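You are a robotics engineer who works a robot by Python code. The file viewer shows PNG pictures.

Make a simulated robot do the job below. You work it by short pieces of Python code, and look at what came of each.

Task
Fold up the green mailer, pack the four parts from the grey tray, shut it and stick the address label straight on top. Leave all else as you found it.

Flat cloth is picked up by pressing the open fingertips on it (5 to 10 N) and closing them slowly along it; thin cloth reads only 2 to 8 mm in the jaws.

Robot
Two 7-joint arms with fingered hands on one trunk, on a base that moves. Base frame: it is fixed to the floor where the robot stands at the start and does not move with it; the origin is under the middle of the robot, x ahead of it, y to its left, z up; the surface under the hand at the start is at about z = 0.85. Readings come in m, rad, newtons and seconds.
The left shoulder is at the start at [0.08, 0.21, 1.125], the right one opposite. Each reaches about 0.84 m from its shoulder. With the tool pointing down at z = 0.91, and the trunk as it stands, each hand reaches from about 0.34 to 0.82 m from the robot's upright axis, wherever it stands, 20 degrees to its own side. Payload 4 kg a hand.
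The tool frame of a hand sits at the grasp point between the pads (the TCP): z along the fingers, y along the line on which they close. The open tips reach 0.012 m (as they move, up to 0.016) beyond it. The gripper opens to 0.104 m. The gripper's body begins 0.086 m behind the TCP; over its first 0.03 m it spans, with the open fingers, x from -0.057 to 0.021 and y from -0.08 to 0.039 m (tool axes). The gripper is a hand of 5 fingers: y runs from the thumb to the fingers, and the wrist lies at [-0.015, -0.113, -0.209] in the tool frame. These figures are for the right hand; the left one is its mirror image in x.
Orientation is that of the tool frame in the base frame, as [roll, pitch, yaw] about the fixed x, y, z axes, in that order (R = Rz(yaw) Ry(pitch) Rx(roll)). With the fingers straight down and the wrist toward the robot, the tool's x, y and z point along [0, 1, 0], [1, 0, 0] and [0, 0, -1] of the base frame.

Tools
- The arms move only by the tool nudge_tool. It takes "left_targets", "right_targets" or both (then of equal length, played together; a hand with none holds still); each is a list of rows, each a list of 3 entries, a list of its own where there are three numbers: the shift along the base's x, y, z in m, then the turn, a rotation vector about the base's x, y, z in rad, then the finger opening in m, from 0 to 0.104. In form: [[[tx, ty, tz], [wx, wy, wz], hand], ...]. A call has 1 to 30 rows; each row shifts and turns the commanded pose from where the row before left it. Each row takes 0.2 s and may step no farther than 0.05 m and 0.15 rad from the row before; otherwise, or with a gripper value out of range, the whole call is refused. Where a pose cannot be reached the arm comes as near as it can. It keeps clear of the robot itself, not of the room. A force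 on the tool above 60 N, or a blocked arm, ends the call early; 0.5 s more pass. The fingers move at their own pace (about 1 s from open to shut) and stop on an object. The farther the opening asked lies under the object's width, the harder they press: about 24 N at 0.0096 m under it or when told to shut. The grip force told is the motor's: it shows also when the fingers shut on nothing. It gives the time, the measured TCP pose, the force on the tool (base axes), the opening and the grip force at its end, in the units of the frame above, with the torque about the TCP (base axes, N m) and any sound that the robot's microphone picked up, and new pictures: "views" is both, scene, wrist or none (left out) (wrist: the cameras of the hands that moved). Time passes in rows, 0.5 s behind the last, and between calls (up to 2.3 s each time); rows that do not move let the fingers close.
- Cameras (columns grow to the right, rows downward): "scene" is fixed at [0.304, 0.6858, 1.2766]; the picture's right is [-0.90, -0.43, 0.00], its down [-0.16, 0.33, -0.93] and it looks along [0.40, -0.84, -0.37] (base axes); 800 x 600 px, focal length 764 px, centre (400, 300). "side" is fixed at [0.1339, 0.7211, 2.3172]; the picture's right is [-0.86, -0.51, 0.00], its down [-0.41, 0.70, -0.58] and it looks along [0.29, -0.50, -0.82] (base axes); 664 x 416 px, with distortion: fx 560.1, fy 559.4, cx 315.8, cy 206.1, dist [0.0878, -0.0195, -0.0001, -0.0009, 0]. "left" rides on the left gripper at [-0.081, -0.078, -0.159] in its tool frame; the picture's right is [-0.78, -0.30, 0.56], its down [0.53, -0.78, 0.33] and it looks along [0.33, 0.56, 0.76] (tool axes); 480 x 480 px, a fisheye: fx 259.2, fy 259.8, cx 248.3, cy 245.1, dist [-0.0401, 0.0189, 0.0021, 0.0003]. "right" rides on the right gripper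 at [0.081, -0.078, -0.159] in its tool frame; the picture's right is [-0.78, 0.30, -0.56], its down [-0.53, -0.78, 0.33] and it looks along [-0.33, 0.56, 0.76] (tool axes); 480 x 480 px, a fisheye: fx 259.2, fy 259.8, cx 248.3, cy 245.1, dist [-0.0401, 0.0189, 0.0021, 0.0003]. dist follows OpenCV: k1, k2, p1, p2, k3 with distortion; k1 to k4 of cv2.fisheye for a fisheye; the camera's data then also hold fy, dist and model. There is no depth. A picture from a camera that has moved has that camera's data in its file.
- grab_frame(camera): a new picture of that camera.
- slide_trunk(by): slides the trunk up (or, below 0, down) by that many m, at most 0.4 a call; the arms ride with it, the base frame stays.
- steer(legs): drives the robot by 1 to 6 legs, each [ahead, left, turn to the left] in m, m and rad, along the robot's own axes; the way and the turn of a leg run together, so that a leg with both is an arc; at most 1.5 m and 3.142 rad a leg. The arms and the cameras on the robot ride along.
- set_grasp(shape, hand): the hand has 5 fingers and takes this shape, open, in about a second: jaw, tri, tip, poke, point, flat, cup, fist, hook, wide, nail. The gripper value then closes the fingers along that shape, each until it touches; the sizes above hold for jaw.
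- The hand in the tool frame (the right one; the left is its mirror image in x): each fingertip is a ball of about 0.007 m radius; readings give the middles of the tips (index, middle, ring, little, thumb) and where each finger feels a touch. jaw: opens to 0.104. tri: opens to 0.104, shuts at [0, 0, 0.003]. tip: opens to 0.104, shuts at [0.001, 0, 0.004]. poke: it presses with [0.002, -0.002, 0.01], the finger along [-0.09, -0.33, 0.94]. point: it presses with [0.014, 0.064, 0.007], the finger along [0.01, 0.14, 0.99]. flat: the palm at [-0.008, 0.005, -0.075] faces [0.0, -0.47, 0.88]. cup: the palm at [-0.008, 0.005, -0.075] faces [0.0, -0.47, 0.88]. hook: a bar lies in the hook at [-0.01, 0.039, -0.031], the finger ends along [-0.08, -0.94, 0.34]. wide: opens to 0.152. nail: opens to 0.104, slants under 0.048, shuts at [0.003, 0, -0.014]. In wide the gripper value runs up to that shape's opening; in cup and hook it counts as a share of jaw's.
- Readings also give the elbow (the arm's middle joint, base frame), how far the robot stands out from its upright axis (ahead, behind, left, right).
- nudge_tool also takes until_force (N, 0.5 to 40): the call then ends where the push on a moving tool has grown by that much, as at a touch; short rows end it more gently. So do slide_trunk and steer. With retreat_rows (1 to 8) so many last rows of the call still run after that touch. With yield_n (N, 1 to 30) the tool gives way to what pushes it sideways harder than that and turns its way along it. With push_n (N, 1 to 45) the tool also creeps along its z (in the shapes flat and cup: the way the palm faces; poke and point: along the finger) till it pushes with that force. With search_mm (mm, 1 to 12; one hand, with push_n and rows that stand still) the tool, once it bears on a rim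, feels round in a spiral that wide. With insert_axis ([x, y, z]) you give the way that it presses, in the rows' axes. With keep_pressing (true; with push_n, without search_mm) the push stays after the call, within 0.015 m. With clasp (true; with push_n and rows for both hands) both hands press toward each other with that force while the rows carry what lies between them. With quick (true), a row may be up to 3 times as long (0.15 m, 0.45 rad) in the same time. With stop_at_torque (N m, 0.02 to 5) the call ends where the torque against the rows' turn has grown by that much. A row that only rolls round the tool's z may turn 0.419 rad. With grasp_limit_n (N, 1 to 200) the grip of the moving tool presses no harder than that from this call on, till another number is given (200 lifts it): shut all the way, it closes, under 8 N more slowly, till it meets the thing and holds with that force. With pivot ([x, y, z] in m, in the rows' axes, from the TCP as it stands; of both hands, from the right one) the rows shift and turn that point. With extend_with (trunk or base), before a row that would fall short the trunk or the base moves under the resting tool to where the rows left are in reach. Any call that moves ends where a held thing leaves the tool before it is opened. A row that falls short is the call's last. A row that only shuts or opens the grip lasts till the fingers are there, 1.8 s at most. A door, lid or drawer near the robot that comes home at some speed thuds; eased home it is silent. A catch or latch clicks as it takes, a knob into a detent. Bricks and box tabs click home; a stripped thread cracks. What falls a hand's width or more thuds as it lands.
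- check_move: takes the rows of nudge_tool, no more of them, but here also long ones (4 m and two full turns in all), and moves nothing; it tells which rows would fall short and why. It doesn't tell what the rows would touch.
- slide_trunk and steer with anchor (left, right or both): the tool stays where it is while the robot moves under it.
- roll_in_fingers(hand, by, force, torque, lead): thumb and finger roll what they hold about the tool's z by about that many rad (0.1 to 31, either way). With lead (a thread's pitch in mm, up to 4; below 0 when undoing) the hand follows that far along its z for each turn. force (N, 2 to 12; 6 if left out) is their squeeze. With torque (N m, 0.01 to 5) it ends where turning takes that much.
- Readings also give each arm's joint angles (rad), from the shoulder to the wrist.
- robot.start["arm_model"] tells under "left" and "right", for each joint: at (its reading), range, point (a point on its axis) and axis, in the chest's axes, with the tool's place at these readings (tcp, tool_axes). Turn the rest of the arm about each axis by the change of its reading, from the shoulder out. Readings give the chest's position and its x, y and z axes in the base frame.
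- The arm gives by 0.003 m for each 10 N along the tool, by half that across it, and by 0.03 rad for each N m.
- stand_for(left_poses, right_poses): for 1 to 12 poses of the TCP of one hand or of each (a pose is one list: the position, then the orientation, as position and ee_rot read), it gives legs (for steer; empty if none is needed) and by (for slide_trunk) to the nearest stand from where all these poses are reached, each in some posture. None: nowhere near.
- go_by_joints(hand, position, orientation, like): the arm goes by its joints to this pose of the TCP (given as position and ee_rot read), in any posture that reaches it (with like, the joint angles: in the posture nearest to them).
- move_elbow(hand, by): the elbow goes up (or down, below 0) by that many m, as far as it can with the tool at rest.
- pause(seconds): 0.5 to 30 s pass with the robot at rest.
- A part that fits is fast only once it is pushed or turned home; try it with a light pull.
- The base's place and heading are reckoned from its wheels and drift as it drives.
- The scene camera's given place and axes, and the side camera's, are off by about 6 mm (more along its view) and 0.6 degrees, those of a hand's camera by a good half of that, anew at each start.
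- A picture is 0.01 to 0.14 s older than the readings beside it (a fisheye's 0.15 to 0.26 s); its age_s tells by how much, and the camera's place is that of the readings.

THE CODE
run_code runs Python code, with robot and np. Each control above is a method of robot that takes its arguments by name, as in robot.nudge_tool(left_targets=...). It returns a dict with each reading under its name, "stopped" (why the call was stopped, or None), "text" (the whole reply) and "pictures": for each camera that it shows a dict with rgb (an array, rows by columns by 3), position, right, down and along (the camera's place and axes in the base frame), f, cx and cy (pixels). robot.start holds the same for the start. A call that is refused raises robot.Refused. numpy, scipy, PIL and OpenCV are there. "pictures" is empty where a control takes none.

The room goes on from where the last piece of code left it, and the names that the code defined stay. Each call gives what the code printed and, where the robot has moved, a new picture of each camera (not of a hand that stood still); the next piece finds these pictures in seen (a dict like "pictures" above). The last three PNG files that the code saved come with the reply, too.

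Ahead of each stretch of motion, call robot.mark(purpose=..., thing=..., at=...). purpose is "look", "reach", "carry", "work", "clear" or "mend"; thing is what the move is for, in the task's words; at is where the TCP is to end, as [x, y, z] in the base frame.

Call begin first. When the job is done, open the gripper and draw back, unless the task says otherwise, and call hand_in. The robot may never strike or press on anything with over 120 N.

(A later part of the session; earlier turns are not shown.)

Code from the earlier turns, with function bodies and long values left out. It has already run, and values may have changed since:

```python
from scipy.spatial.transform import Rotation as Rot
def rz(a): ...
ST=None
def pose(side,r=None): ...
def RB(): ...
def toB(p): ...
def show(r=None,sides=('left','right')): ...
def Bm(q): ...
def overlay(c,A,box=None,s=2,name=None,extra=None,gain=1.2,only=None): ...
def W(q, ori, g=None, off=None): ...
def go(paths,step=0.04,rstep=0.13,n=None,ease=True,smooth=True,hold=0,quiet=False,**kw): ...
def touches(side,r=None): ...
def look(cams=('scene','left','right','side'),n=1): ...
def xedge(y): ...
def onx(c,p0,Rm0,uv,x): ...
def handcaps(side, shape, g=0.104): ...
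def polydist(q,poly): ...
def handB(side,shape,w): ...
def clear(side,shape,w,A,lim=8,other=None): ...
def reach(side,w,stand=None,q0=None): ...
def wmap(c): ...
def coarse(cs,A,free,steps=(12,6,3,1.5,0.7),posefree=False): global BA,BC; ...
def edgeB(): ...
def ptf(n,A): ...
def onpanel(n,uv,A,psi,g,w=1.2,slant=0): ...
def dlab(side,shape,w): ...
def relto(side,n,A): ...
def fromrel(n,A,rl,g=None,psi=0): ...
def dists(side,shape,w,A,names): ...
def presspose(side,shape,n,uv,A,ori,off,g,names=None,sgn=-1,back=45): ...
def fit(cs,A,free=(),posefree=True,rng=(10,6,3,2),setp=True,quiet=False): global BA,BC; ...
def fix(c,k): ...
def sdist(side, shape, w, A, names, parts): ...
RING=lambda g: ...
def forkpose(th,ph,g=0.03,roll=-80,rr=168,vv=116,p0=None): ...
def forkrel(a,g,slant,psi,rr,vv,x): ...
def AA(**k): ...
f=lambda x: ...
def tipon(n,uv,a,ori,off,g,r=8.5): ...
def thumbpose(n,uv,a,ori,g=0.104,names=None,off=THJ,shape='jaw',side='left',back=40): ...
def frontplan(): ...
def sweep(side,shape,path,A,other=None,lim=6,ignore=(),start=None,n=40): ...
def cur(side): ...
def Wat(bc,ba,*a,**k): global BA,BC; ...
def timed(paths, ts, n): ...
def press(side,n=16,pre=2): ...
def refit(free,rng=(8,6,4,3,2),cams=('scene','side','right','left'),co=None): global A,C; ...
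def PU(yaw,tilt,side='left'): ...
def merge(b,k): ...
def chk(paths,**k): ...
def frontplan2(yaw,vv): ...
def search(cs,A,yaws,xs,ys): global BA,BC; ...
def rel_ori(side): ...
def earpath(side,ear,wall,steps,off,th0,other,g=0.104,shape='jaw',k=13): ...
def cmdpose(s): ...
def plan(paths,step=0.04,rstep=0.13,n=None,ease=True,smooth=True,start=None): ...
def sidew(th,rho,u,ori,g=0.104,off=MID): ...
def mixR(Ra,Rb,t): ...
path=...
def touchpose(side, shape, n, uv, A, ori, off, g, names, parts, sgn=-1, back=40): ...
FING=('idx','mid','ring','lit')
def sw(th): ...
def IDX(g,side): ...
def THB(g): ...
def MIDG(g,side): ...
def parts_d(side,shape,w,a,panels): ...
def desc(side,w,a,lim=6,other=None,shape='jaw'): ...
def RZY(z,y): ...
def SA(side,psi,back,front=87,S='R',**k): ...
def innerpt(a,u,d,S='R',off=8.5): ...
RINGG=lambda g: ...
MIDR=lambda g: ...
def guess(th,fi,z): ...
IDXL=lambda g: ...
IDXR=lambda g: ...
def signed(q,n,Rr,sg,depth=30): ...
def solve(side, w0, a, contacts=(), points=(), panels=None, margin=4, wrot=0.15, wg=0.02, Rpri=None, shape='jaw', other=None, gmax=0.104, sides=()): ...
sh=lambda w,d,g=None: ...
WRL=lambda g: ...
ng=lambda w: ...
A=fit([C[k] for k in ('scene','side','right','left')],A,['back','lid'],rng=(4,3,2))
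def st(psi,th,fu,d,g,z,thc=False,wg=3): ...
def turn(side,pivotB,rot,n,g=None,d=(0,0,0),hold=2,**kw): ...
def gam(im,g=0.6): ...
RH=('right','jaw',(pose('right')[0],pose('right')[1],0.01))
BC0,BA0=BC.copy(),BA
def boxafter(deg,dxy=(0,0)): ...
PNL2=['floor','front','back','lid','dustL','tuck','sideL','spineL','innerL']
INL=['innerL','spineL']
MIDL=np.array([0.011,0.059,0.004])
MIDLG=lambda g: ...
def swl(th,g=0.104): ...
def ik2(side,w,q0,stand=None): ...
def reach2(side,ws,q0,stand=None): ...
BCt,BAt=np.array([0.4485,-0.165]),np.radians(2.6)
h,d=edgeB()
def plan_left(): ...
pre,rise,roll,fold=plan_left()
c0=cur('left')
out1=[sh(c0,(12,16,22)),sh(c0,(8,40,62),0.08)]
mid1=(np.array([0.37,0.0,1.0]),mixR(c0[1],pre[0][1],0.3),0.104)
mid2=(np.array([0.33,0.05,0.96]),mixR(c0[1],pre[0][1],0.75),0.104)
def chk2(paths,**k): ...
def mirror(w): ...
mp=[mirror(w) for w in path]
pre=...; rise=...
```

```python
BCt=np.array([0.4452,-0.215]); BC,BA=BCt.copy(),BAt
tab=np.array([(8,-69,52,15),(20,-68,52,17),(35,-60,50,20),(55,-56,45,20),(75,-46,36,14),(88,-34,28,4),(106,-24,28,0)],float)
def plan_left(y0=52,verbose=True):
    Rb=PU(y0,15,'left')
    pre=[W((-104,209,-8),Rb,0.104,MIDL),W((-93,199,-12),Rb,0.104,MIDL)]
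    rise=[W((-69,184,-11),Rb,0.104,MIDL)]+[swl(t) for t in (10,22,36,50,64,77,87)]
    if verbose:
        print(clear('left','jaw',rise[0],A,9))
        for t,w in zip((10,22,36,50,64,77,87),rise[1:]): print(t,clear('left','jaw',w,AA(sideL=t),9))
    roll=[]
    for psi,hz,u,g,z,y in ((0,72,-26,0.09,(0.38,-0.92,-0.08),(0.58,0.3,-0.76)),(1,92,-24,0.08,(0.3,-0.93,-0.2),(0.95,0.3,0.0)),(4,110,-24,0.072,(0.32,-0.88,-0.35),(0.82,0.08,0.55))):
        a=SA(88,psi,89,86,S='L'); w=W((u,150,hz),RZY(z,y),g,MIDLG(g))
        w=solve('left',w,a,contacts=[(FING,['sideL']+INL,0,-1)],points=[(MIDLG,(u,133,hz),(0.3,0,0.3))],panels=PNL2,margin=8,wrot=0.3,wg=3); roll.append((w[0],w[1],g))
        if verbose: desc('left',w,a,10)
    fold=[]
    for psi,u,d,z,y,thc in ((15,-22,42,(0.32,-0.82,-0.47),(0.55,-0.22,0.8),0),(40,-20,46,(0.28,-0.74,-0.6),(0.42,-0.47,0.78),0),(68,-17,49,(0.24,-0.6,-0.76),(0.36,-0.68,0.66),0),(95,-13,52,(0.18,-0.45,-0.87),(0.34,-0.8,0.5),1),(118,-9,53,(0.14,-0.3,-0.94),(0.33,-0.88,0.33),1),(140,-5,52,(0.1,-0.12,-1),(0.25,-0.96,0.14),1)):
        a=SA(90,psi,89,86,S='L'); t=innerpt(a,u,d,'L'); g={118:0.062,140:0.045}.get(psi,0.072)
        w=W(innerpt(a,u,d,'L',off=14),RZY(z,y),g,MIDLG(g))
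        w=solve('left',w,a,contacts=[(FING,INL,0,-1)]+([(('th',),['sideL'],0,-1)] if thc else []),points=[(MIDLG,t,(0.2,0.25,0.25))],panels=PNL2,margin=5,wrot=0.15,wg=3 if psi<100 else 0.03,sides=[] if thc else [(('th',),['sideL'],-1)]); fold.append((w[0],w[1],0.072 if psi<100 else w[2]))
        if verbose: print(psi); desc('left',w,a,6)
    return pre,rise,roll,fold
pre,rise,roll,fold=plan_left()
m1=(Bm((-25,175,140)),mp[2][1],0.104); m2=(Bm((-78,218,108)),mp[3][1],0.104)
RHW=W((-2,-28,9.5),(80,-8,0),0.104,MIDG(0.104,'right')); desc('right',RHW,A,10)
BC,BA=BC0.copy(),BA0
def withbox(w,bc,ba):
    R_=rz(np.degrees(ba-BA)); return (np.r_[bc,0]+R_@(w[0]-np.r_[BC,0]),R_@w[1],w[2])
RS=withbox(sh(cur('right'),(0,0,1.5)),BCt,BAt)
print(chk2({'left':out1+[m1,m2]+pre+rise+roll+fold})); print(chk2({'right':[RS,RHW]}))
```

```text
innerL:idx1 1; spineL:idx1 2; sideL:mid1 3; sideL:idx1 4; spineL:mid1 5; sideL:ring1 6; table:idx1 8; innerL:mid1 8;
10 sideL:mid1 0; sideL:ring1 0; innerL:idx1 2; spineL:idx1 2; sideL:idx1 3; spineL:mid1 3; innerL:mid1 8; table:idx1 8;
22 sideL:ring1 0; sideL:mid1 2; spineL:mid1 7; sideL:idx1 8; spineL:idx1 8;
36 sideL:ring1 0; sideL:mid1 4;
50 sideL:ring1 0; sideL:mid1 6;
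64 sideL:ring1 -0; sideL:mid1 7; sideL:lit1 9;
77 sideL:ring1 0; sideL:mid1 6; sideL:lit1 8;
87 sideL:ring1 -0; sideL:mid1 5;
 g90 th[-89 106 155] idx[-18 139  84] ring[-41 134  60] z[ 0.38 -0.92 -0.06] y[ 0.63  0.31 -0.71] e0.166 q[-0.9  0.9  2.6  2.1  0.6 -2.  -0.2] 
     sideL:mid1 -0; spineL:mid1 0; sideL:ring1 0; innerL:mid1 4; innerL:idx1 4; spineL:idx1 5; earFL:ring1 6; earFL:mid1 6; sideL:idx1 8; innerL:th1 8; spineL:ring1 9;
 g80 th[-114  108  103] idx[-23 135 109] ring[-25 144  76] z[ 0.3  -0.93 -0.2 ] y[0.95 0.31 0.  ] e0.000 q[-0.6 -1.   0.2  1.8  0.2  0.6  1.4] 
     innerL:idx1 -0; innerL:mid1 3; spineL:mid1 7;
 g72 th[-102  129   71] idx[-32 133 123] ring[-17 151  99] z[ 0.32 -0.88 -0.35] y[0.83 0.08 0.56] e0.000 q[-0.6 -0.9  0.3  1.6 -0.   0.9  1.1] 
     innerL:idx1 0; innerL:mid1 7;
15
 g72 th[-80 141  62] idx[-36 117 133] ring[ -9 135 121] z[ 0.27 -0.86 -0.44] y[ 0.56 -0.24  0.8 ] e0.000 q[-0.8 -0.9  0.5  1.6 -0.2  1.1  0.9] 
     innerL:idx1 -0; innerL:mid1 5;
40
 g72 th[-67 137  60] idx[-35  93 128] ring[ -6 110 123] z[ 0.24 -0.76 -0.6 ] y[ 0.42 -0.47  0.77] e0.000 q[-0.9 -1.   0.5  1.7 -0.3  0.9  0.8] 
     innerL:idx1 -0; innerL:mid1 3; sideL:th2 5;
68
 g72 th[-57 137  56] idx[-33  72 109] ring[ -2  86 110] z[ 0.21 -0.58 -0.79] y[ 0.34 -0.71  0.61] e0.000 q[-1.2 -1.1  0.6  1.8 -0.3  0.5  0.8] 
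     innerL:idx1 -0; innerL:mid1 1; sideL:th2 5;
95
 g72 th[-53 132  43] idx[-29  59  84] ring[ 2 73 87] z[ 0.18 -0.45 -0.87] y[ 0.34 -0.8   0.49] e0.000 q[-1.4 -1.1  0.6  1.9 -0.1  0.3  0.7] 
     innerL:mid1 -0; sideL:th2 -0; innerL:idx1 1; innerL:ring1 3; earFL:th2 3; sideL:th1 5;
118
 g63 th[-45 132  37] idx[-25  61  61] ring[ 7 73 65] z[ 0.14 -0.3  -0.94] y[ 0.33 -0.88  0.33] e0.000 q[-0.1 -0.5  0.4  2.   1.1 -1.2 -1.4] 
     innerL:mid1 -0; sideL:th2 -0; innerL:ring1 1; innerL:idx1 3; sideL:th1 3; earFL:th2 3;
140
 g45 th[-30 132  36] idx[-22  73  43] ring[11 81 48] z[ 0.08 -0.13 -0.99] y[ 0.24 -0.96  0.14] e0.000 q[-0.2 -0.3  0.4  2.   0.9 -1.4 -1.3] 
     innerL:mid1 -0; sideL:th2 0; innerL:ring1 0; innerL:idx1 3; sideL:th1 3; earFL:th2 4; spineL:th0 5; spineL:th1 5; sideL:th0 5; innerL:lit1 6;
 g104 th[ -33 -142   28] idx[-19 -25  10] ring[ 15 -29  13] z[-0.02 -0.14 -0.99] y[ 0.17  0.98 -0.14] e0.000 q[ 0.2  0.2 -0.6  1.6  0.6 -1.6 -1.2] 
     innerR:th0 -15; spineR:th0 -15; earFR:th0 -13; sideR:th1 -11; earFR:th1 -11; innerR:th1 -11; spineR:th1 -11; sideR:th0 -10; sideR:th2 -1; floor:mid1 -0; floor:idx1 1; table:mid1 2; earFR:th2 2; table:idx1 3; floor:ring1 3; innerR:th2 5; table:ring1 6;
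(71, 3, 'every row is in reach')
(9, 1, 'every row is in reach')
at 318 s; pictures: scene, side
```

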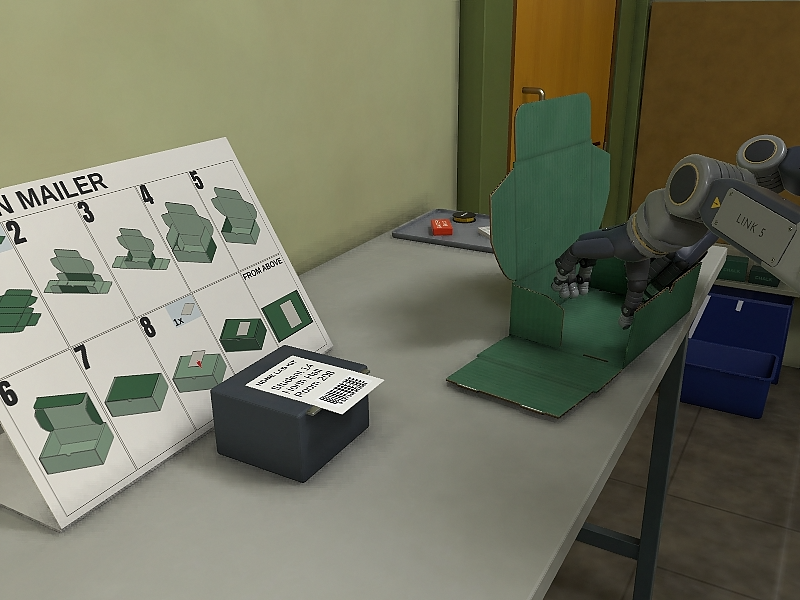

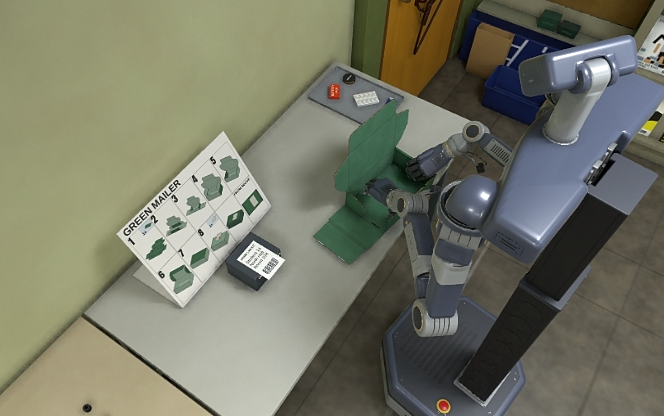

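```python
BC,BA=BCt.copy(),BAt
for v,p_ in ((-56,-4),(-50,-4),(-56,-8),(-62,-8)):
    w=W((0,v,9.5),(86,p_,0),0.104,MIDG(0.104,'right')); print(v,p_,np.round(toB(w[0]+w[1]@THB(0.104))*1e3),clear('right','jaw',w,A,9))
BC,BA=BC0.copy(),BA0
sweep('left','jaw',out1[1:],A,other=RH,lim=8,start=out1[0])
# left hand and box move together: test at shared fractions
for f in np.linspace(0,1,6):
    BC,BA=BC0+(BCt-BC0)*f,BA0+(BAt-BA0)*f
    w=(out1[1][0]+(m1[0]-out1[1][0])*f,mixR(out1[1][1],m1[1],f),0.09); print(round(f,1),clear('left','jaw',w,A,25))
BC,BA=BC0.copy(),BA0
```

```text
-56 -4 [ -19. -174.   20.] floor:mid1 -0; floor:idx1 1; table:mid1 2; table:idx1 3; floor:ring1 4; table:ring1 6;
-50 -4 [ -19. -168.   20.] floor:mid1 -0; floor:idx1 1; table:mid1 2; table:idx1 3; floor:ring1 4; spineR:th0 4; sideR:th0 5; table:ring1 6;
-56 -8 [ -19. -173.   28.] floor:mid1 -0; floor:idx1 1; table:mid1 2; table:idx1 3; floor:ring1 3; table:ring1 6; spineR:th0 8; sideR:th0 8;
-62 -8 [ -19. -179.   28.] floor:mid1 -0; floor:idx1 1; table:mid1 2; table:idx1 3; floor:ring1 3; table:ring1 6;
sweep left []
0.0 earFL:th2 21;
0.2 
0.4 
0.6 
0.8 
1.0
at 318 s; pictures: none, as the robot has not moved
```

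```python
robot.mark(purpose='clear',thing='green mailer: left front ear',at=[float(x) for x in out1[1][0]])
r=go({'left':out1},step=0.025,quiet=True)
robot.mark(purpose='carry',thing='green mailer to the table edge',at=[float(x) for x in RS[0]])
r=go({'left':[m1,m2],'right':[sh(cur('right'),(0,0,1.5)),RS]},step=0.025)
BC,BA=BCt.copy(),BAt
C=look(); cs=[C[k] for k in ('scene','side','right','left')]
A=coarse(cs,A,[],steps=(6,3,1.5),posefree=True)
A=fit(cs,A,['front','back','lid','earBL','earFL'],rng=(6,4,3,2))
overlay(C['left'],A,s=2,name='left.png'); overlay(C['scene'],A,box=(380,80,800,480),s=2,name='scene.png')
```

```text
t 324.4 stopped None chest z 1.3182
left jaw tcpB [-180.3  278.5  106.5] F [ 0.7 -0.4  0.5] gap 0.0973 grip 0.1 idx [-148.1  297.1   60.9] thumb [-206.7  261.3  156.6] q [-0.03 -0.98  0.59  1.82  1.97 -0.99  0.56]
right jaw tcpB [-28.7 -31.   19.9] F [-0.5 -2.1  5.2] gap 0.0075 grip 24.1 idx [-33.5 -21.4  14.1] thumb [-25.9 -38.8  18. ] q [-0.24 -0.17  0.18  1.75  0.84 -1.24 -2.11]
  > right_touch: [[0.0051, 0.0062, 0.0022], [-0.0111, 0.0049, 0.0023], [-0.0276, 0.0053, -0.0011], [-0.0427, 0.0049, -0.0126], [0.0009, -0.004, 0.0019]]
coarse [ 0.4467 -0.2195] 0.45 {}
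fit n 867 med 0.52 centre [ 0.448  -0.2181] yaw 0.06 {'front': 84.6, 'back': 89.2, 'lid': -2.8, 'earBL': 88.6, 'earFL': 86.1}
at 326 s; pictures: scene, right, left, side, left.png, scene.png
```

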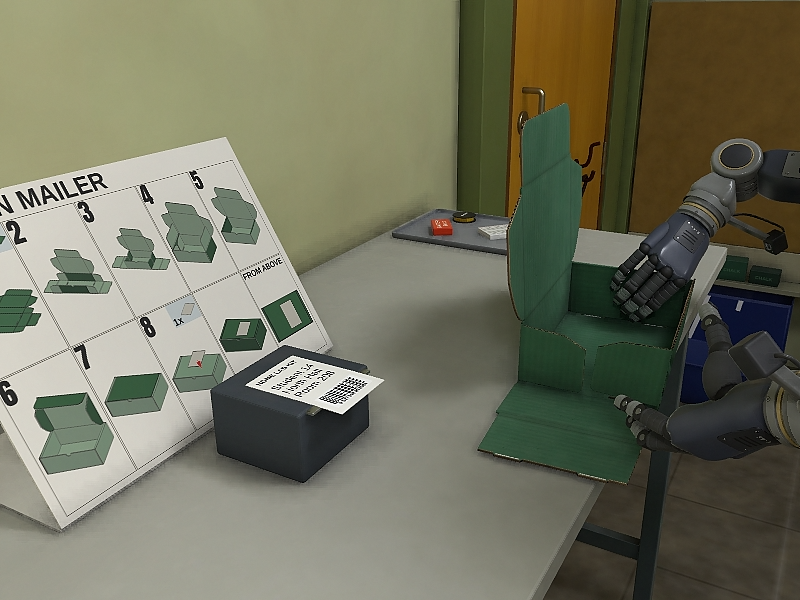

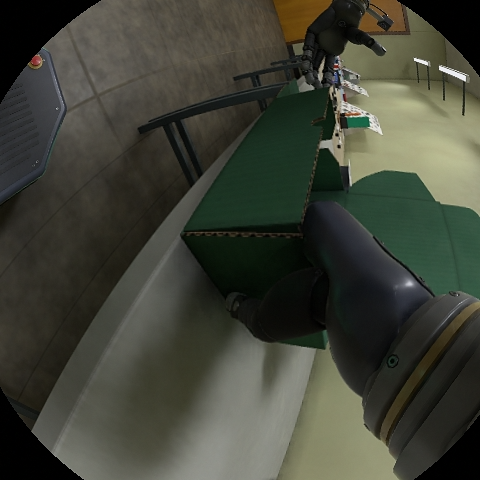

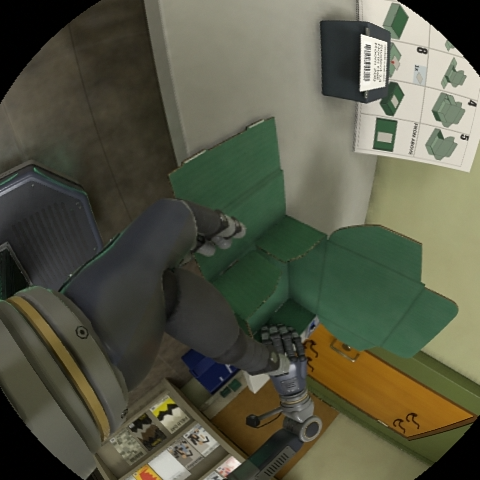

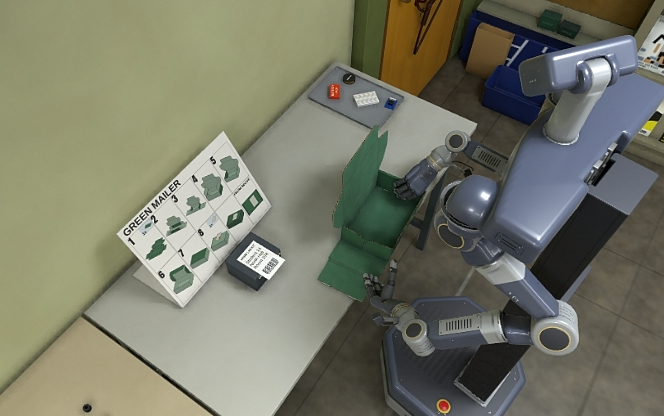

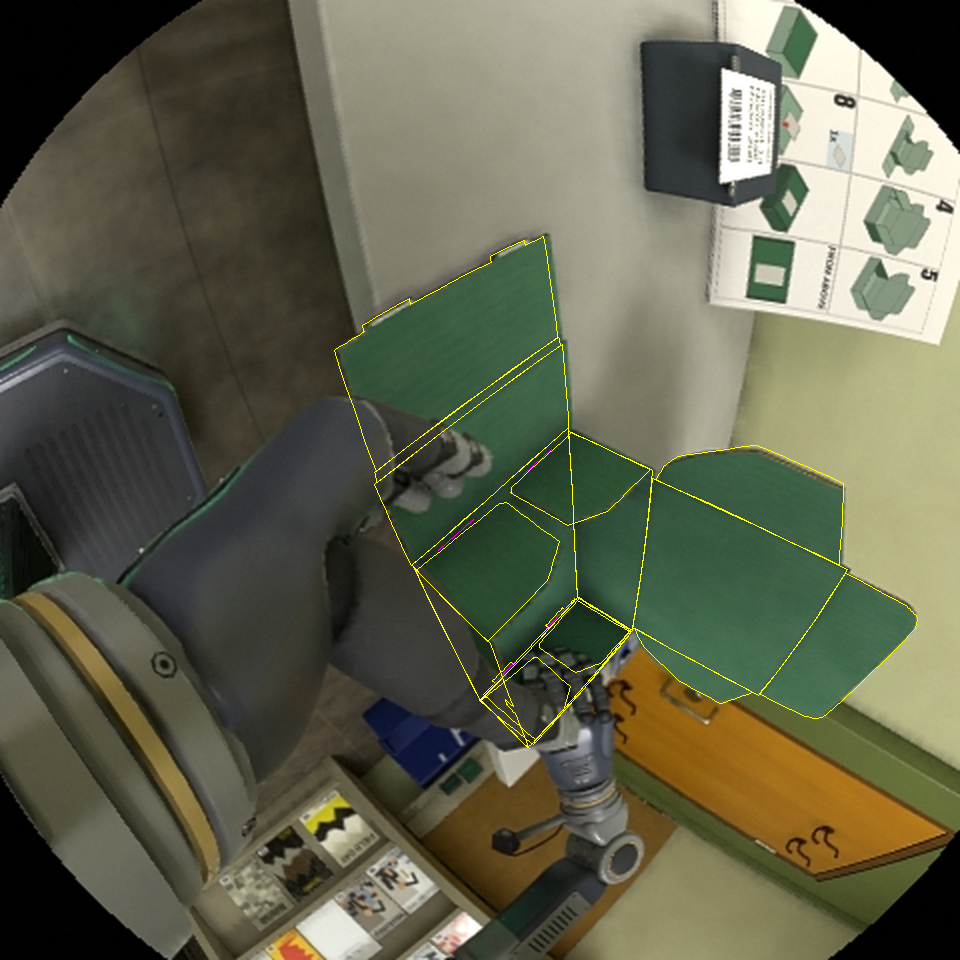

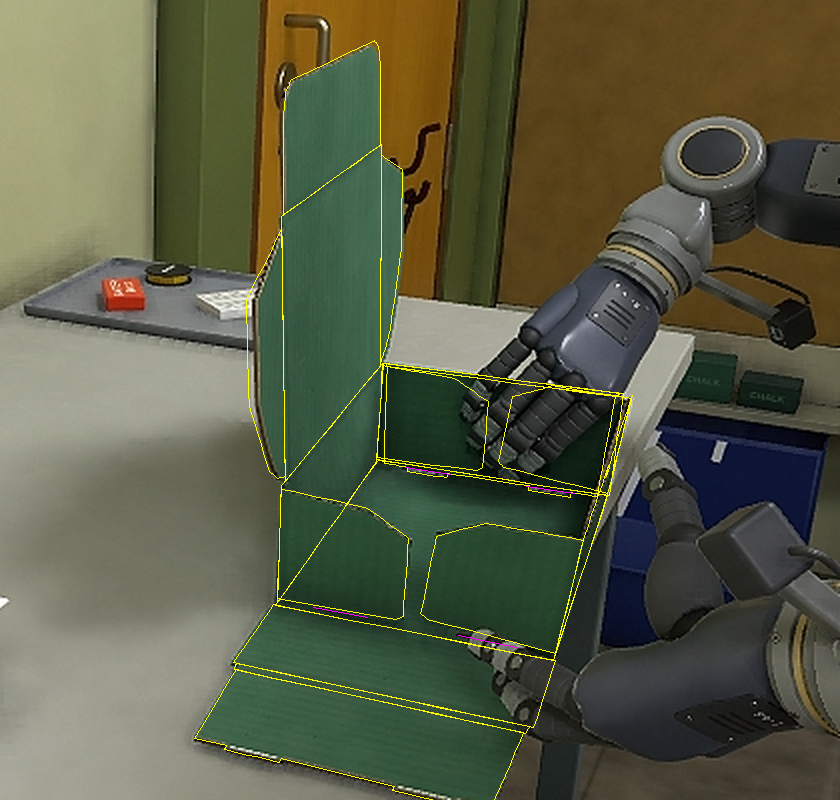

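```python
p=toB(pose('right')[0])*1e3
robot.mark(purpose='carry',thing='green mailer to the table edge',at=[float(x) for x in pose('right')[0]])
r=turn('right',p,(0,0,3.2),3,d=(0,0,1),hold=0,quiet=True)
pr=pose('right')[0][:2]; BC0,BA0=BC.copy(),BA; BC,BA=boxafter(3.0)
refit(['front'],rng=(5,3,2))
h,d=edgeB(); print([round(h[0]+d[0]/d[1]*v) for v in (-123,0,123,183,277)])
pre,rise,roll,fold=plan_left(verbose=False)
RHW=W((0,-60,11),(86,-6,0),0.104,MIDG(0.104,'right'))
c0=cur('right'); rw=[sh(c0,(0,0,7),0.045),(sh(RHW,(0,0,9))[0],mixR(c0[1],RHW[1],0.7),0.09),RHW]
sweep('right','jaw',rw[1:],A,lim=5,start=rw[0]); sweep('left','jaw',pre,A,lim=8)
print(chk2({'right':rw,'left':pre}))
```

```text
touch [[0.0048, 0.0061, 0.0037], [-0.0095, 0.0052, 0.0015], [-0.0273, 0.0046, -0.0011], [-0.0431, 0.0041, -0.0133], [0.0011, -0.0033, 0.0016]]
touch in box mm [array([ -14.6, -110.6,   12.5]), array([  -4. , -110.6,   22.4]), array([   9.2, -110.1,   34.6]), array([  15.4, -110.2,   53.6]), array([ -11.8, -119.9,   16.2])]
fit n 682 med 0.72 centre [ 0.4441 -0.2175] yaw 2.36 {'front': 86.7}
[-78, -65, -51, -45, -35]
sweep right [('sideR:th2', (-7.0, 0.03)), ('earFR:th2', (-3.0, 0.03)), ('innerR:idx1', (-1.0, 0.03)), ('innerR:mid1', (-1.0, 0.03)), ('innerR:th2', (-0.0, 0.03)), ('innerR:ring1', (1.0, 0.03)), ('earFR:idx1', (1.0, 0.03)), ('floor:mid1', (1.0, 1.0))]
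sweep left [('innerL:idx1', (7.0, 0.62))]
(7, 1, 'every row is in reach')
at 331 s; pictures: scene, side
```

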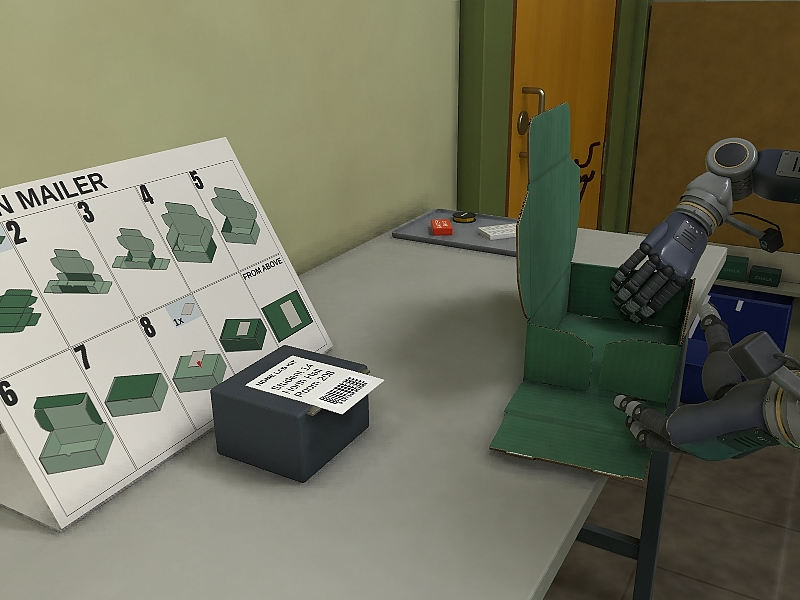

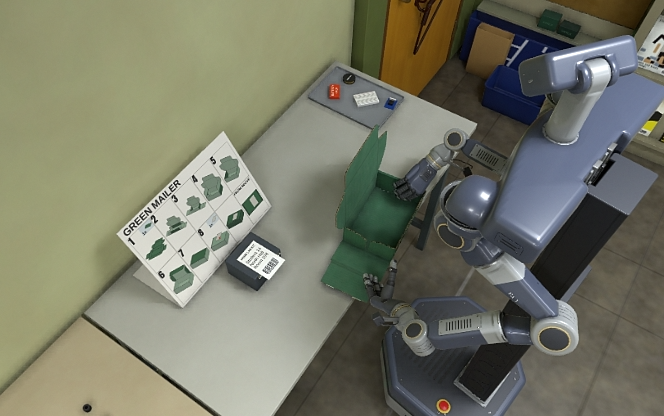

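```python
rw=[sh(c0,(0,0,0.5),0.03),sh(c0,(0,0,8),0.06),(sh(RHW,(0,0,10))[0],mixR(c0[1],RHW[1],0.7),0.1),RHW]
robot.mark(purpose='reach',thing='green mailer: left side wall',at=[float(x) for x in pre[-1][0]])
r=go({'right':rw,'left':pre},n=11,quiet=True)
press('right',18,pre=1); show(); touches('right')
refit(['front'],rng=(5,3,2))
overlay(C['left'],A,s=2,name='left.png'); overlay(C['right'],A,s=2,name='right.png')
```

```text
t 336.3 stopped None chest z 1.3185
left jaw tcpB [-103.3  218.8   42.8] F [-0.6  0.2  0.4] gap 0.0973 grip 0.0 idx [-85.  212.8 -12.8] thumb [-115.1  228.1  100.1] q [ 0.06 -0.95  0.42  1.58  2.14 -0.99  0.82]
right jaw tcpB [ -16.5 -117.7   15.8] F [-0.8 -3.6 18.6] gap 0.0955 grip 0.0 idx [-18.5 -59.3   9.2] thumb [ -20.1 -176.6   17.7] q [-0.27  0.2   0.15  1.52  0.56 -1.71 -1.55]
  > left_mean force: [0.01, 0.28, -0.14]
  > right_mean force: [-1.25, -2.5, 15.98]
  > right_touch: [-, [-0.0074, 0.0614, 0.0106], -, -, -]
touch [None, [-0.0074, 0.0614, 0.0106], None, None, None]
touch in box mm [array([ -4.8, -57.8,   1.4])]
fit n 809 med 0.68 centre [ 0.4398 -0.218 ] yaw 3.15 {'front': 86.8}
at 338 s; pictures: scene, right, left, side, left.png, right.png
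```

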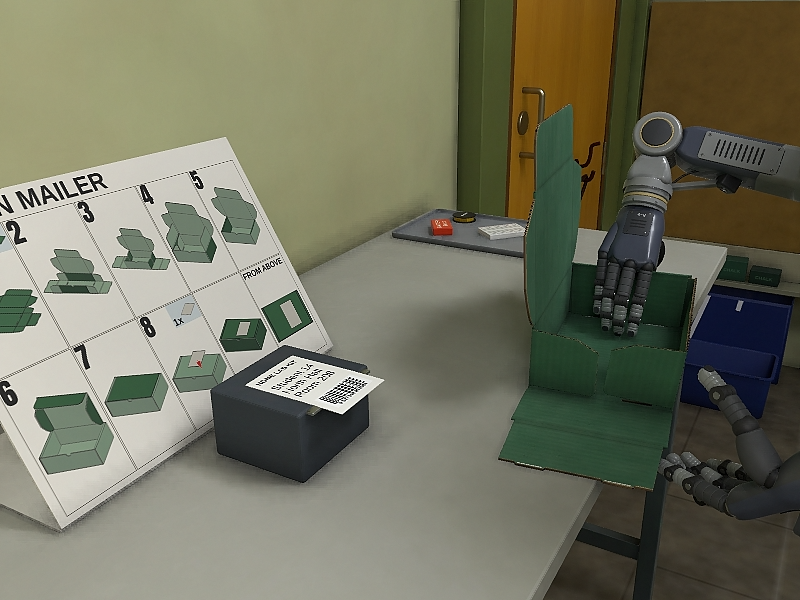

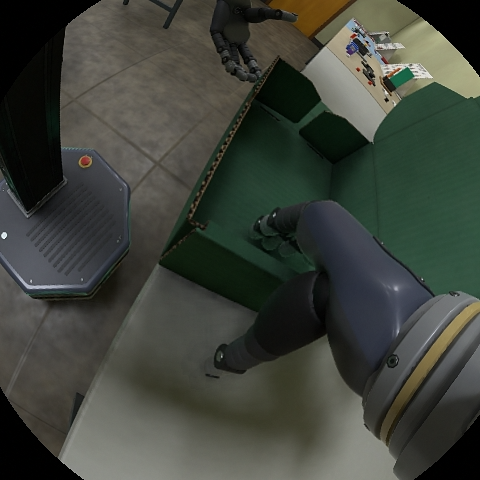

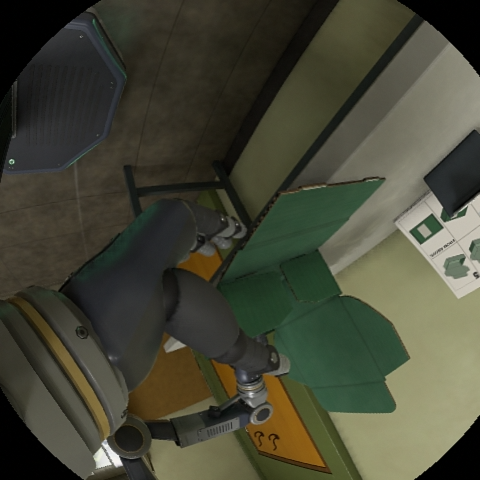

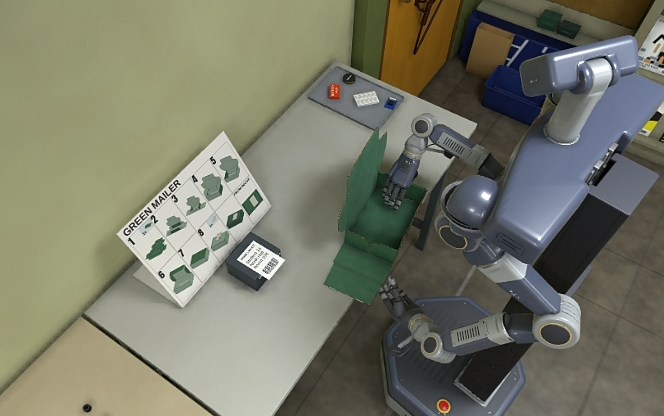

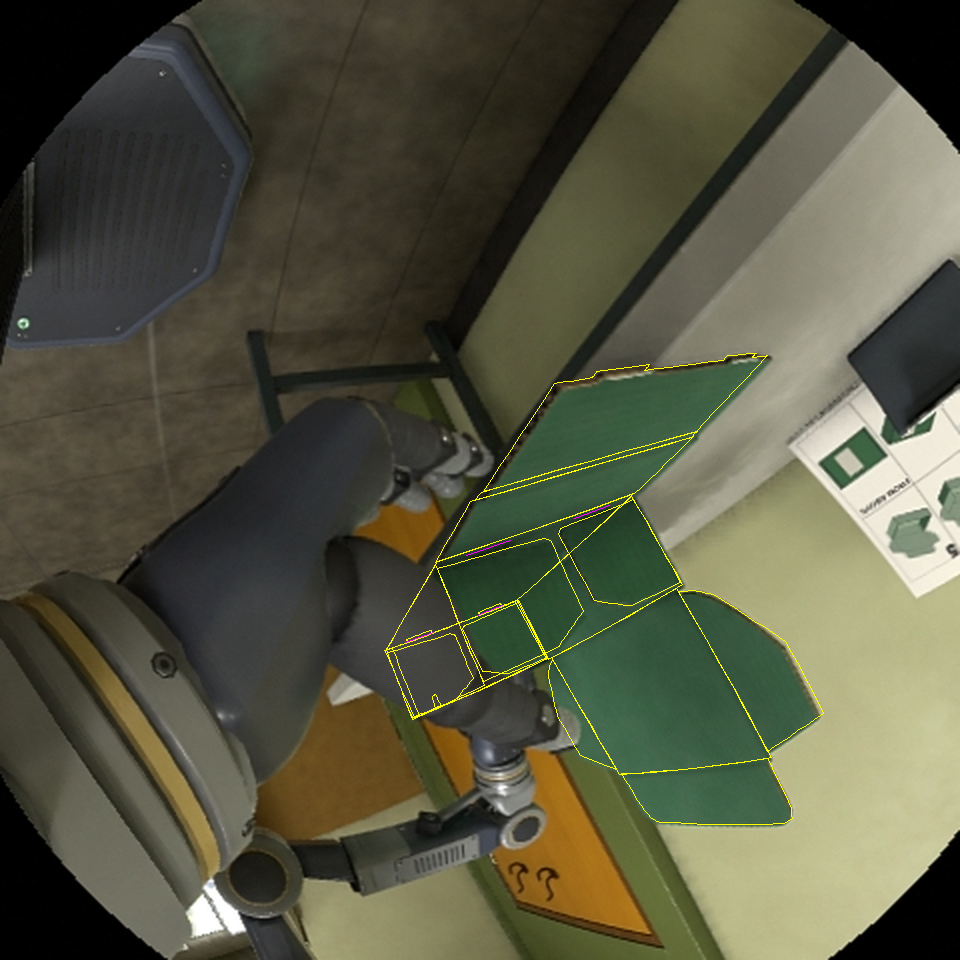

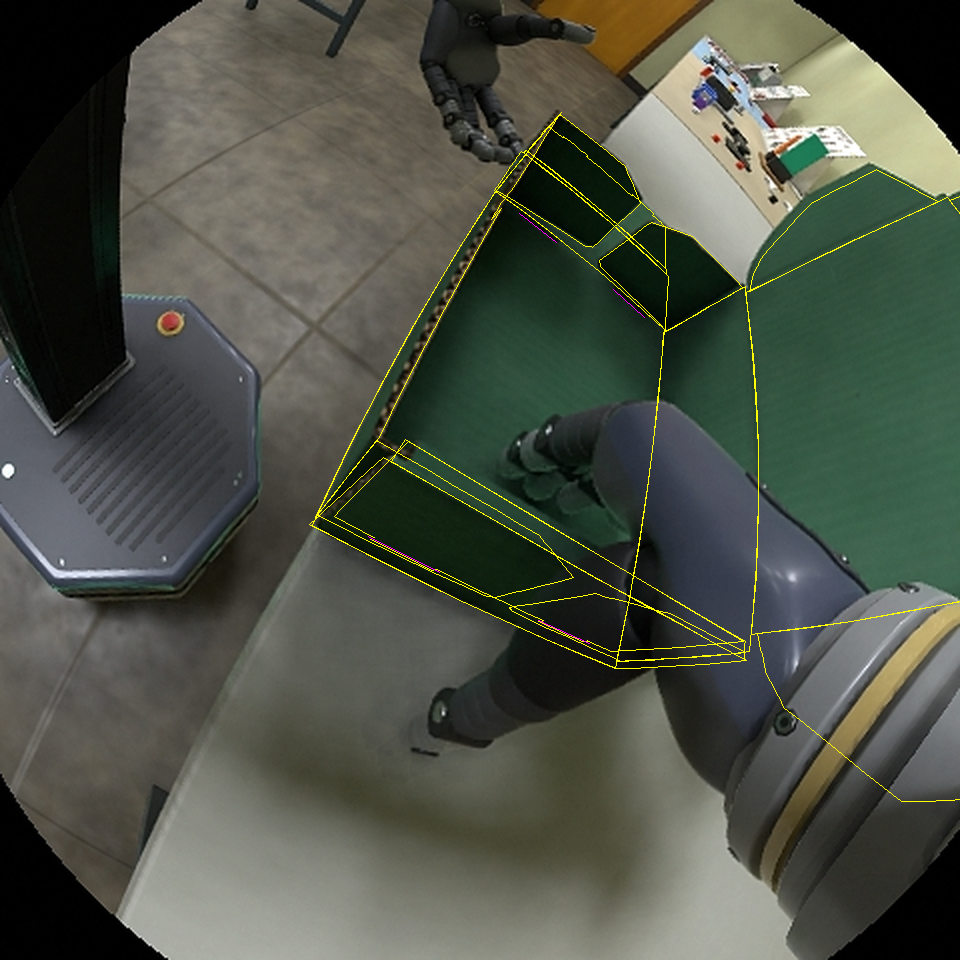

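```python
pre,rise,roll,fold=plan_left(verbose=False)
print(clear('left','jaw',rise[0],A,9)); print(chk2({'left':rise+roll+fold}))
robot.mark(purpose='work',thing='green mailer: left side wall',at=[float(x) for x in rise[-1][0]])
r=go({'left':rise},step=0.011,hold=2); touches('left')
A.update(sideL=86,earFL=90,earBL=90)
refit(['sideL','front'],co=['sideL'],rng=(6,4,3,2))
overlay(C['right'],A,s=2,name='right.png')
```

```text
innerL:idx1 1; spineL:idx1 2; sideL:mid1 3; sideL:idx1 4; spineL:mid1 5; sideL:ring1 6; innerL:mid1 8;
(41, 2, 'every row is in reach')
t 343.6 stopped None chest z 1.3189
left jaw tcpB [-28.8 155.2 121.1] F [-1.   5.6  1.8] gap 0.0974 grip 0.0 idx [-20.1 152.2  62.7] thumb [-30.8 158.3 180.2] q [-0.5  -0.97  0.61  2.02  1.65 -0.81  1.58]
  > left_mean force: [-1.23, 4.87, 0.87]
  > left_touch: [-, -, [0.0307, 0.0622, 0.0067], -, -]
  > right_mean force: [1.84, 0.06, 18.98]
  > right_touch: [-, [-0.0079, 0.0617, 0.0103], -, -, -]
touch [None, None, [0.0307, 0.0622, 0.0067], None, None]
touch in box mm [array([-50.4, 131.1,  59.4])]
coarse [ 0.4398 -0.218 ] 3.15 {'sideL': 86.0}
fit n 639 med 0.64 centre [ 0.444  -0.2158] yaw 1.95 {'sideL': 94.3, 'front': 87.3}
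at 345 s; pictures: scene, right, left, side, right.png
```

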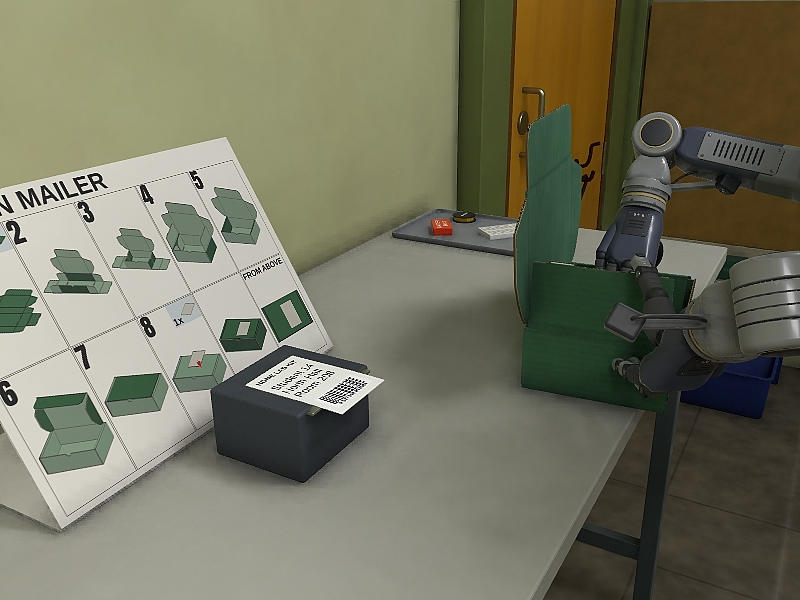

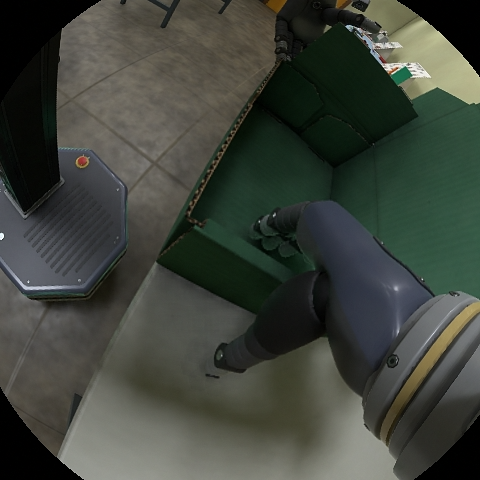

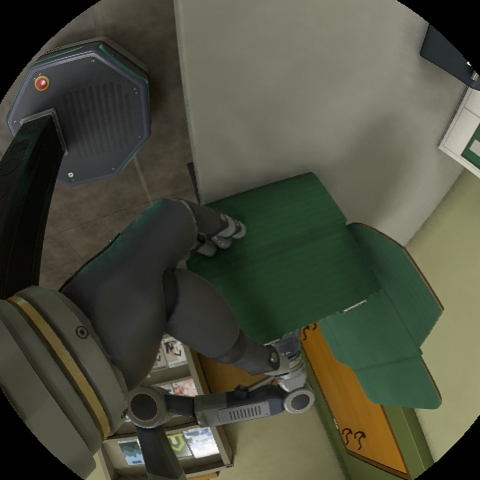

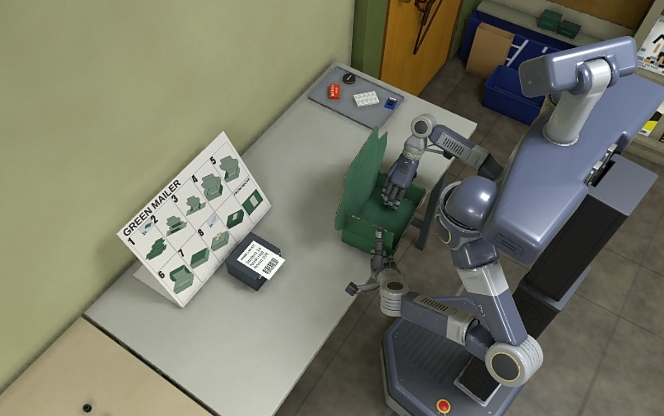

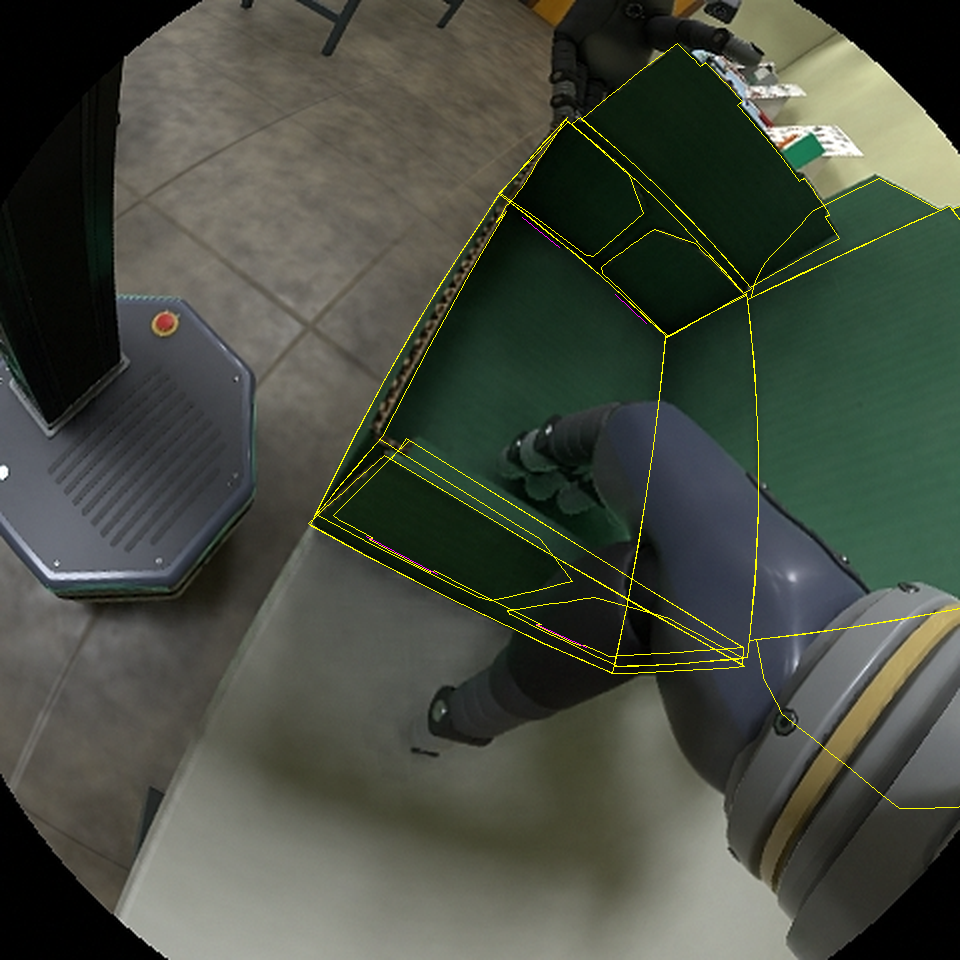

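```python
touches('left'); touches('right')
for cams in (('right','left'),('scene','side'),('scene','side','right','left')):
    a=fit([C[k] for k in cams],A,['sideL','front','back','lid','dustL'],rng=(4,3,2),setp=False)
A=a; A=fit([C[k] for k in cams],A,['sideL','front','back','lid','dustL'],rng=(3,2)); touches('left')
overlay(C['left'],A,s=2,name='left.png'); overlay(C['scene'],A,box=(480,80,760,440),s=2.5,name='scene.png')
```

```text
touch [None, None, [0.0307, 0.0622, 0.0067], None, None]
touch in box mm [array([-57.4, 128. ,  59.4])]
touch [None, [-0.0079, 0.0617, 0.0103], None, None, None]
touch in box mm [array([  0.3, -56.5,   4.3])]
fit n 302 med 0.33 centre [ 0.4441 -0.2159] yaw 1.82 {'sideL': 94.0, 'front': 89.7, 'back': 89.3, 'lid': -3.3, 'dustL': 4.7}
fit n 501 med 0.41 centre [ 0.4491 -0.2116] yaw 2.18 {'sideL': 97.0, 'front': 82.5, 'back': 95.8, 'lid': -9.7, 'dustL': 3.6}
fit n 708 med 0.7 centre [ 0.4444 -0.2156] yaw 1.94 {'sideL': 94.0, 'front': 87.1, 'back': 91.0, 'lid': -5.1, 'dustL': 3.6}
fit n 706 med 0.69 centre [ 0.4443 -0.2156] yaw 2.01 {'sideL': 94.2, 'front': 86.9, 'back': 90.9, 'lid': -5.1, 'dustL': 3.5}
touch [None, None, [0.0307, 0.0622, 0.0067], None, None]
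touch in box mm [array([-57.6, 127.9,  59.4])]
at 345 s; pictures: left.png, scene.png
```

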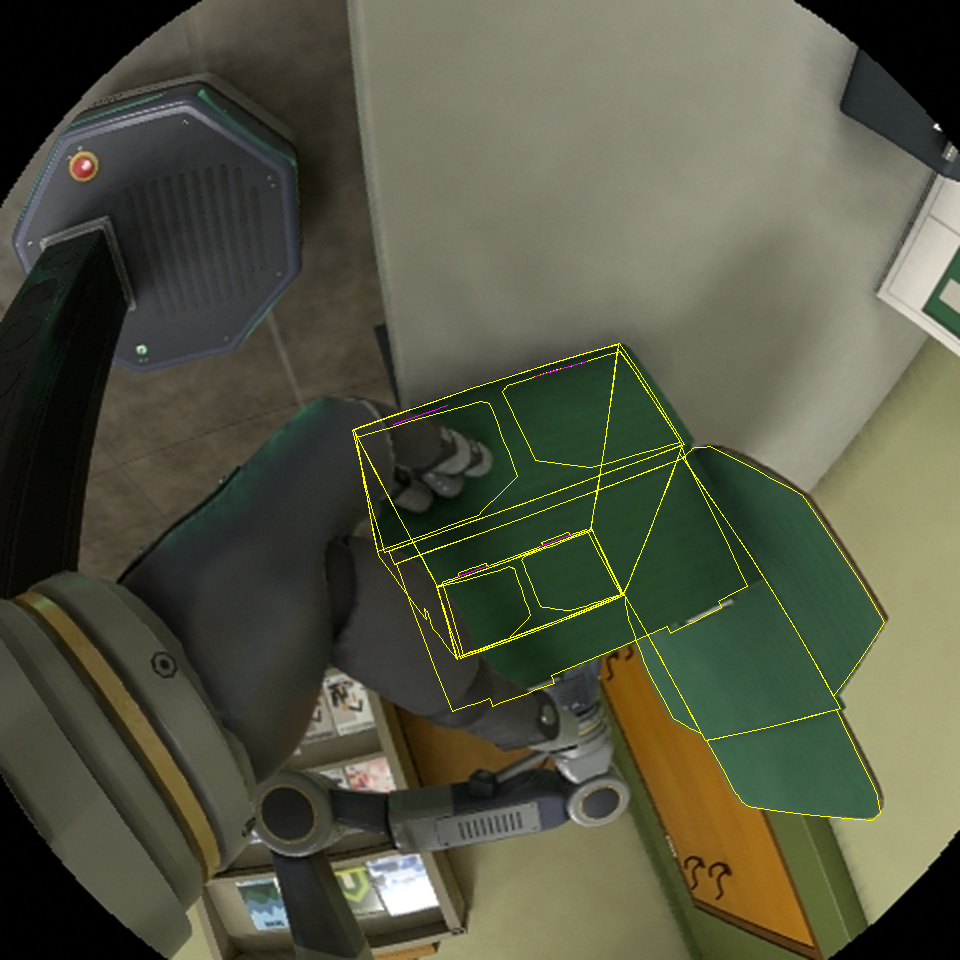

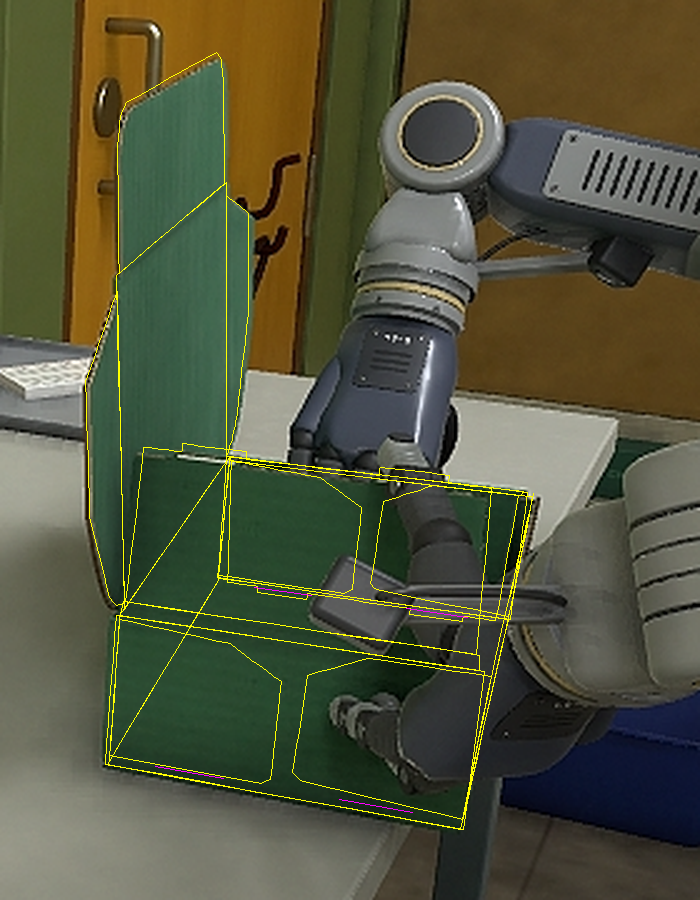

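```python
BC=BC+RB()[:2,:2]@np.array([0,0.0025]); A.update(sideL=89.5,front=86,back=90,lid=-4,dustL=2)
pre,rise,roll,fold=plan_left(verbose=False)
RH=('right','jaw',cur('right'))
for w,psi in zip(fold,(15,40,68,95,118,140)): print(psi,clear('left','jaw',w,SA(90,psi,89,86,S='L'),-1,RH))
robot.mark(purpose='work',thing='green mailer: left inner wall',at=[float(x) for x in fold[-1][0]])
r=go({'left':roll+fold[:1]},step=0.015,rstep=0.12,hold=1); touches('left')
```

```text
15 
40 
68 
95 
118 
140 
t 351.5 stopped None chest z 1.3177
left jaw tcpB [-56.  131.8  97.7] F [ 0.2  0.7 -0.4] gap 0.0735 grip 0.1 idx [-35.6 115.1 132.1] thumb [-79.5 140.6  61.3] q [ 0.18 -0.52  0.49  1.54  1.99 -1.55 -1.63]
  > left_touch: [[-0.0088, 0.0474, 0.0101], -, -, -, -]
  > right_touch: [-, [-0.0088, 0.0627, 0.0107], -, -, -]
touch [[-0.0088, 0.0474, 0.0101], None, None, None, None]
touch in box mm [array([-33.7, 107.8, 134.4])]
at 352 s; pictures: scene, left, side
```

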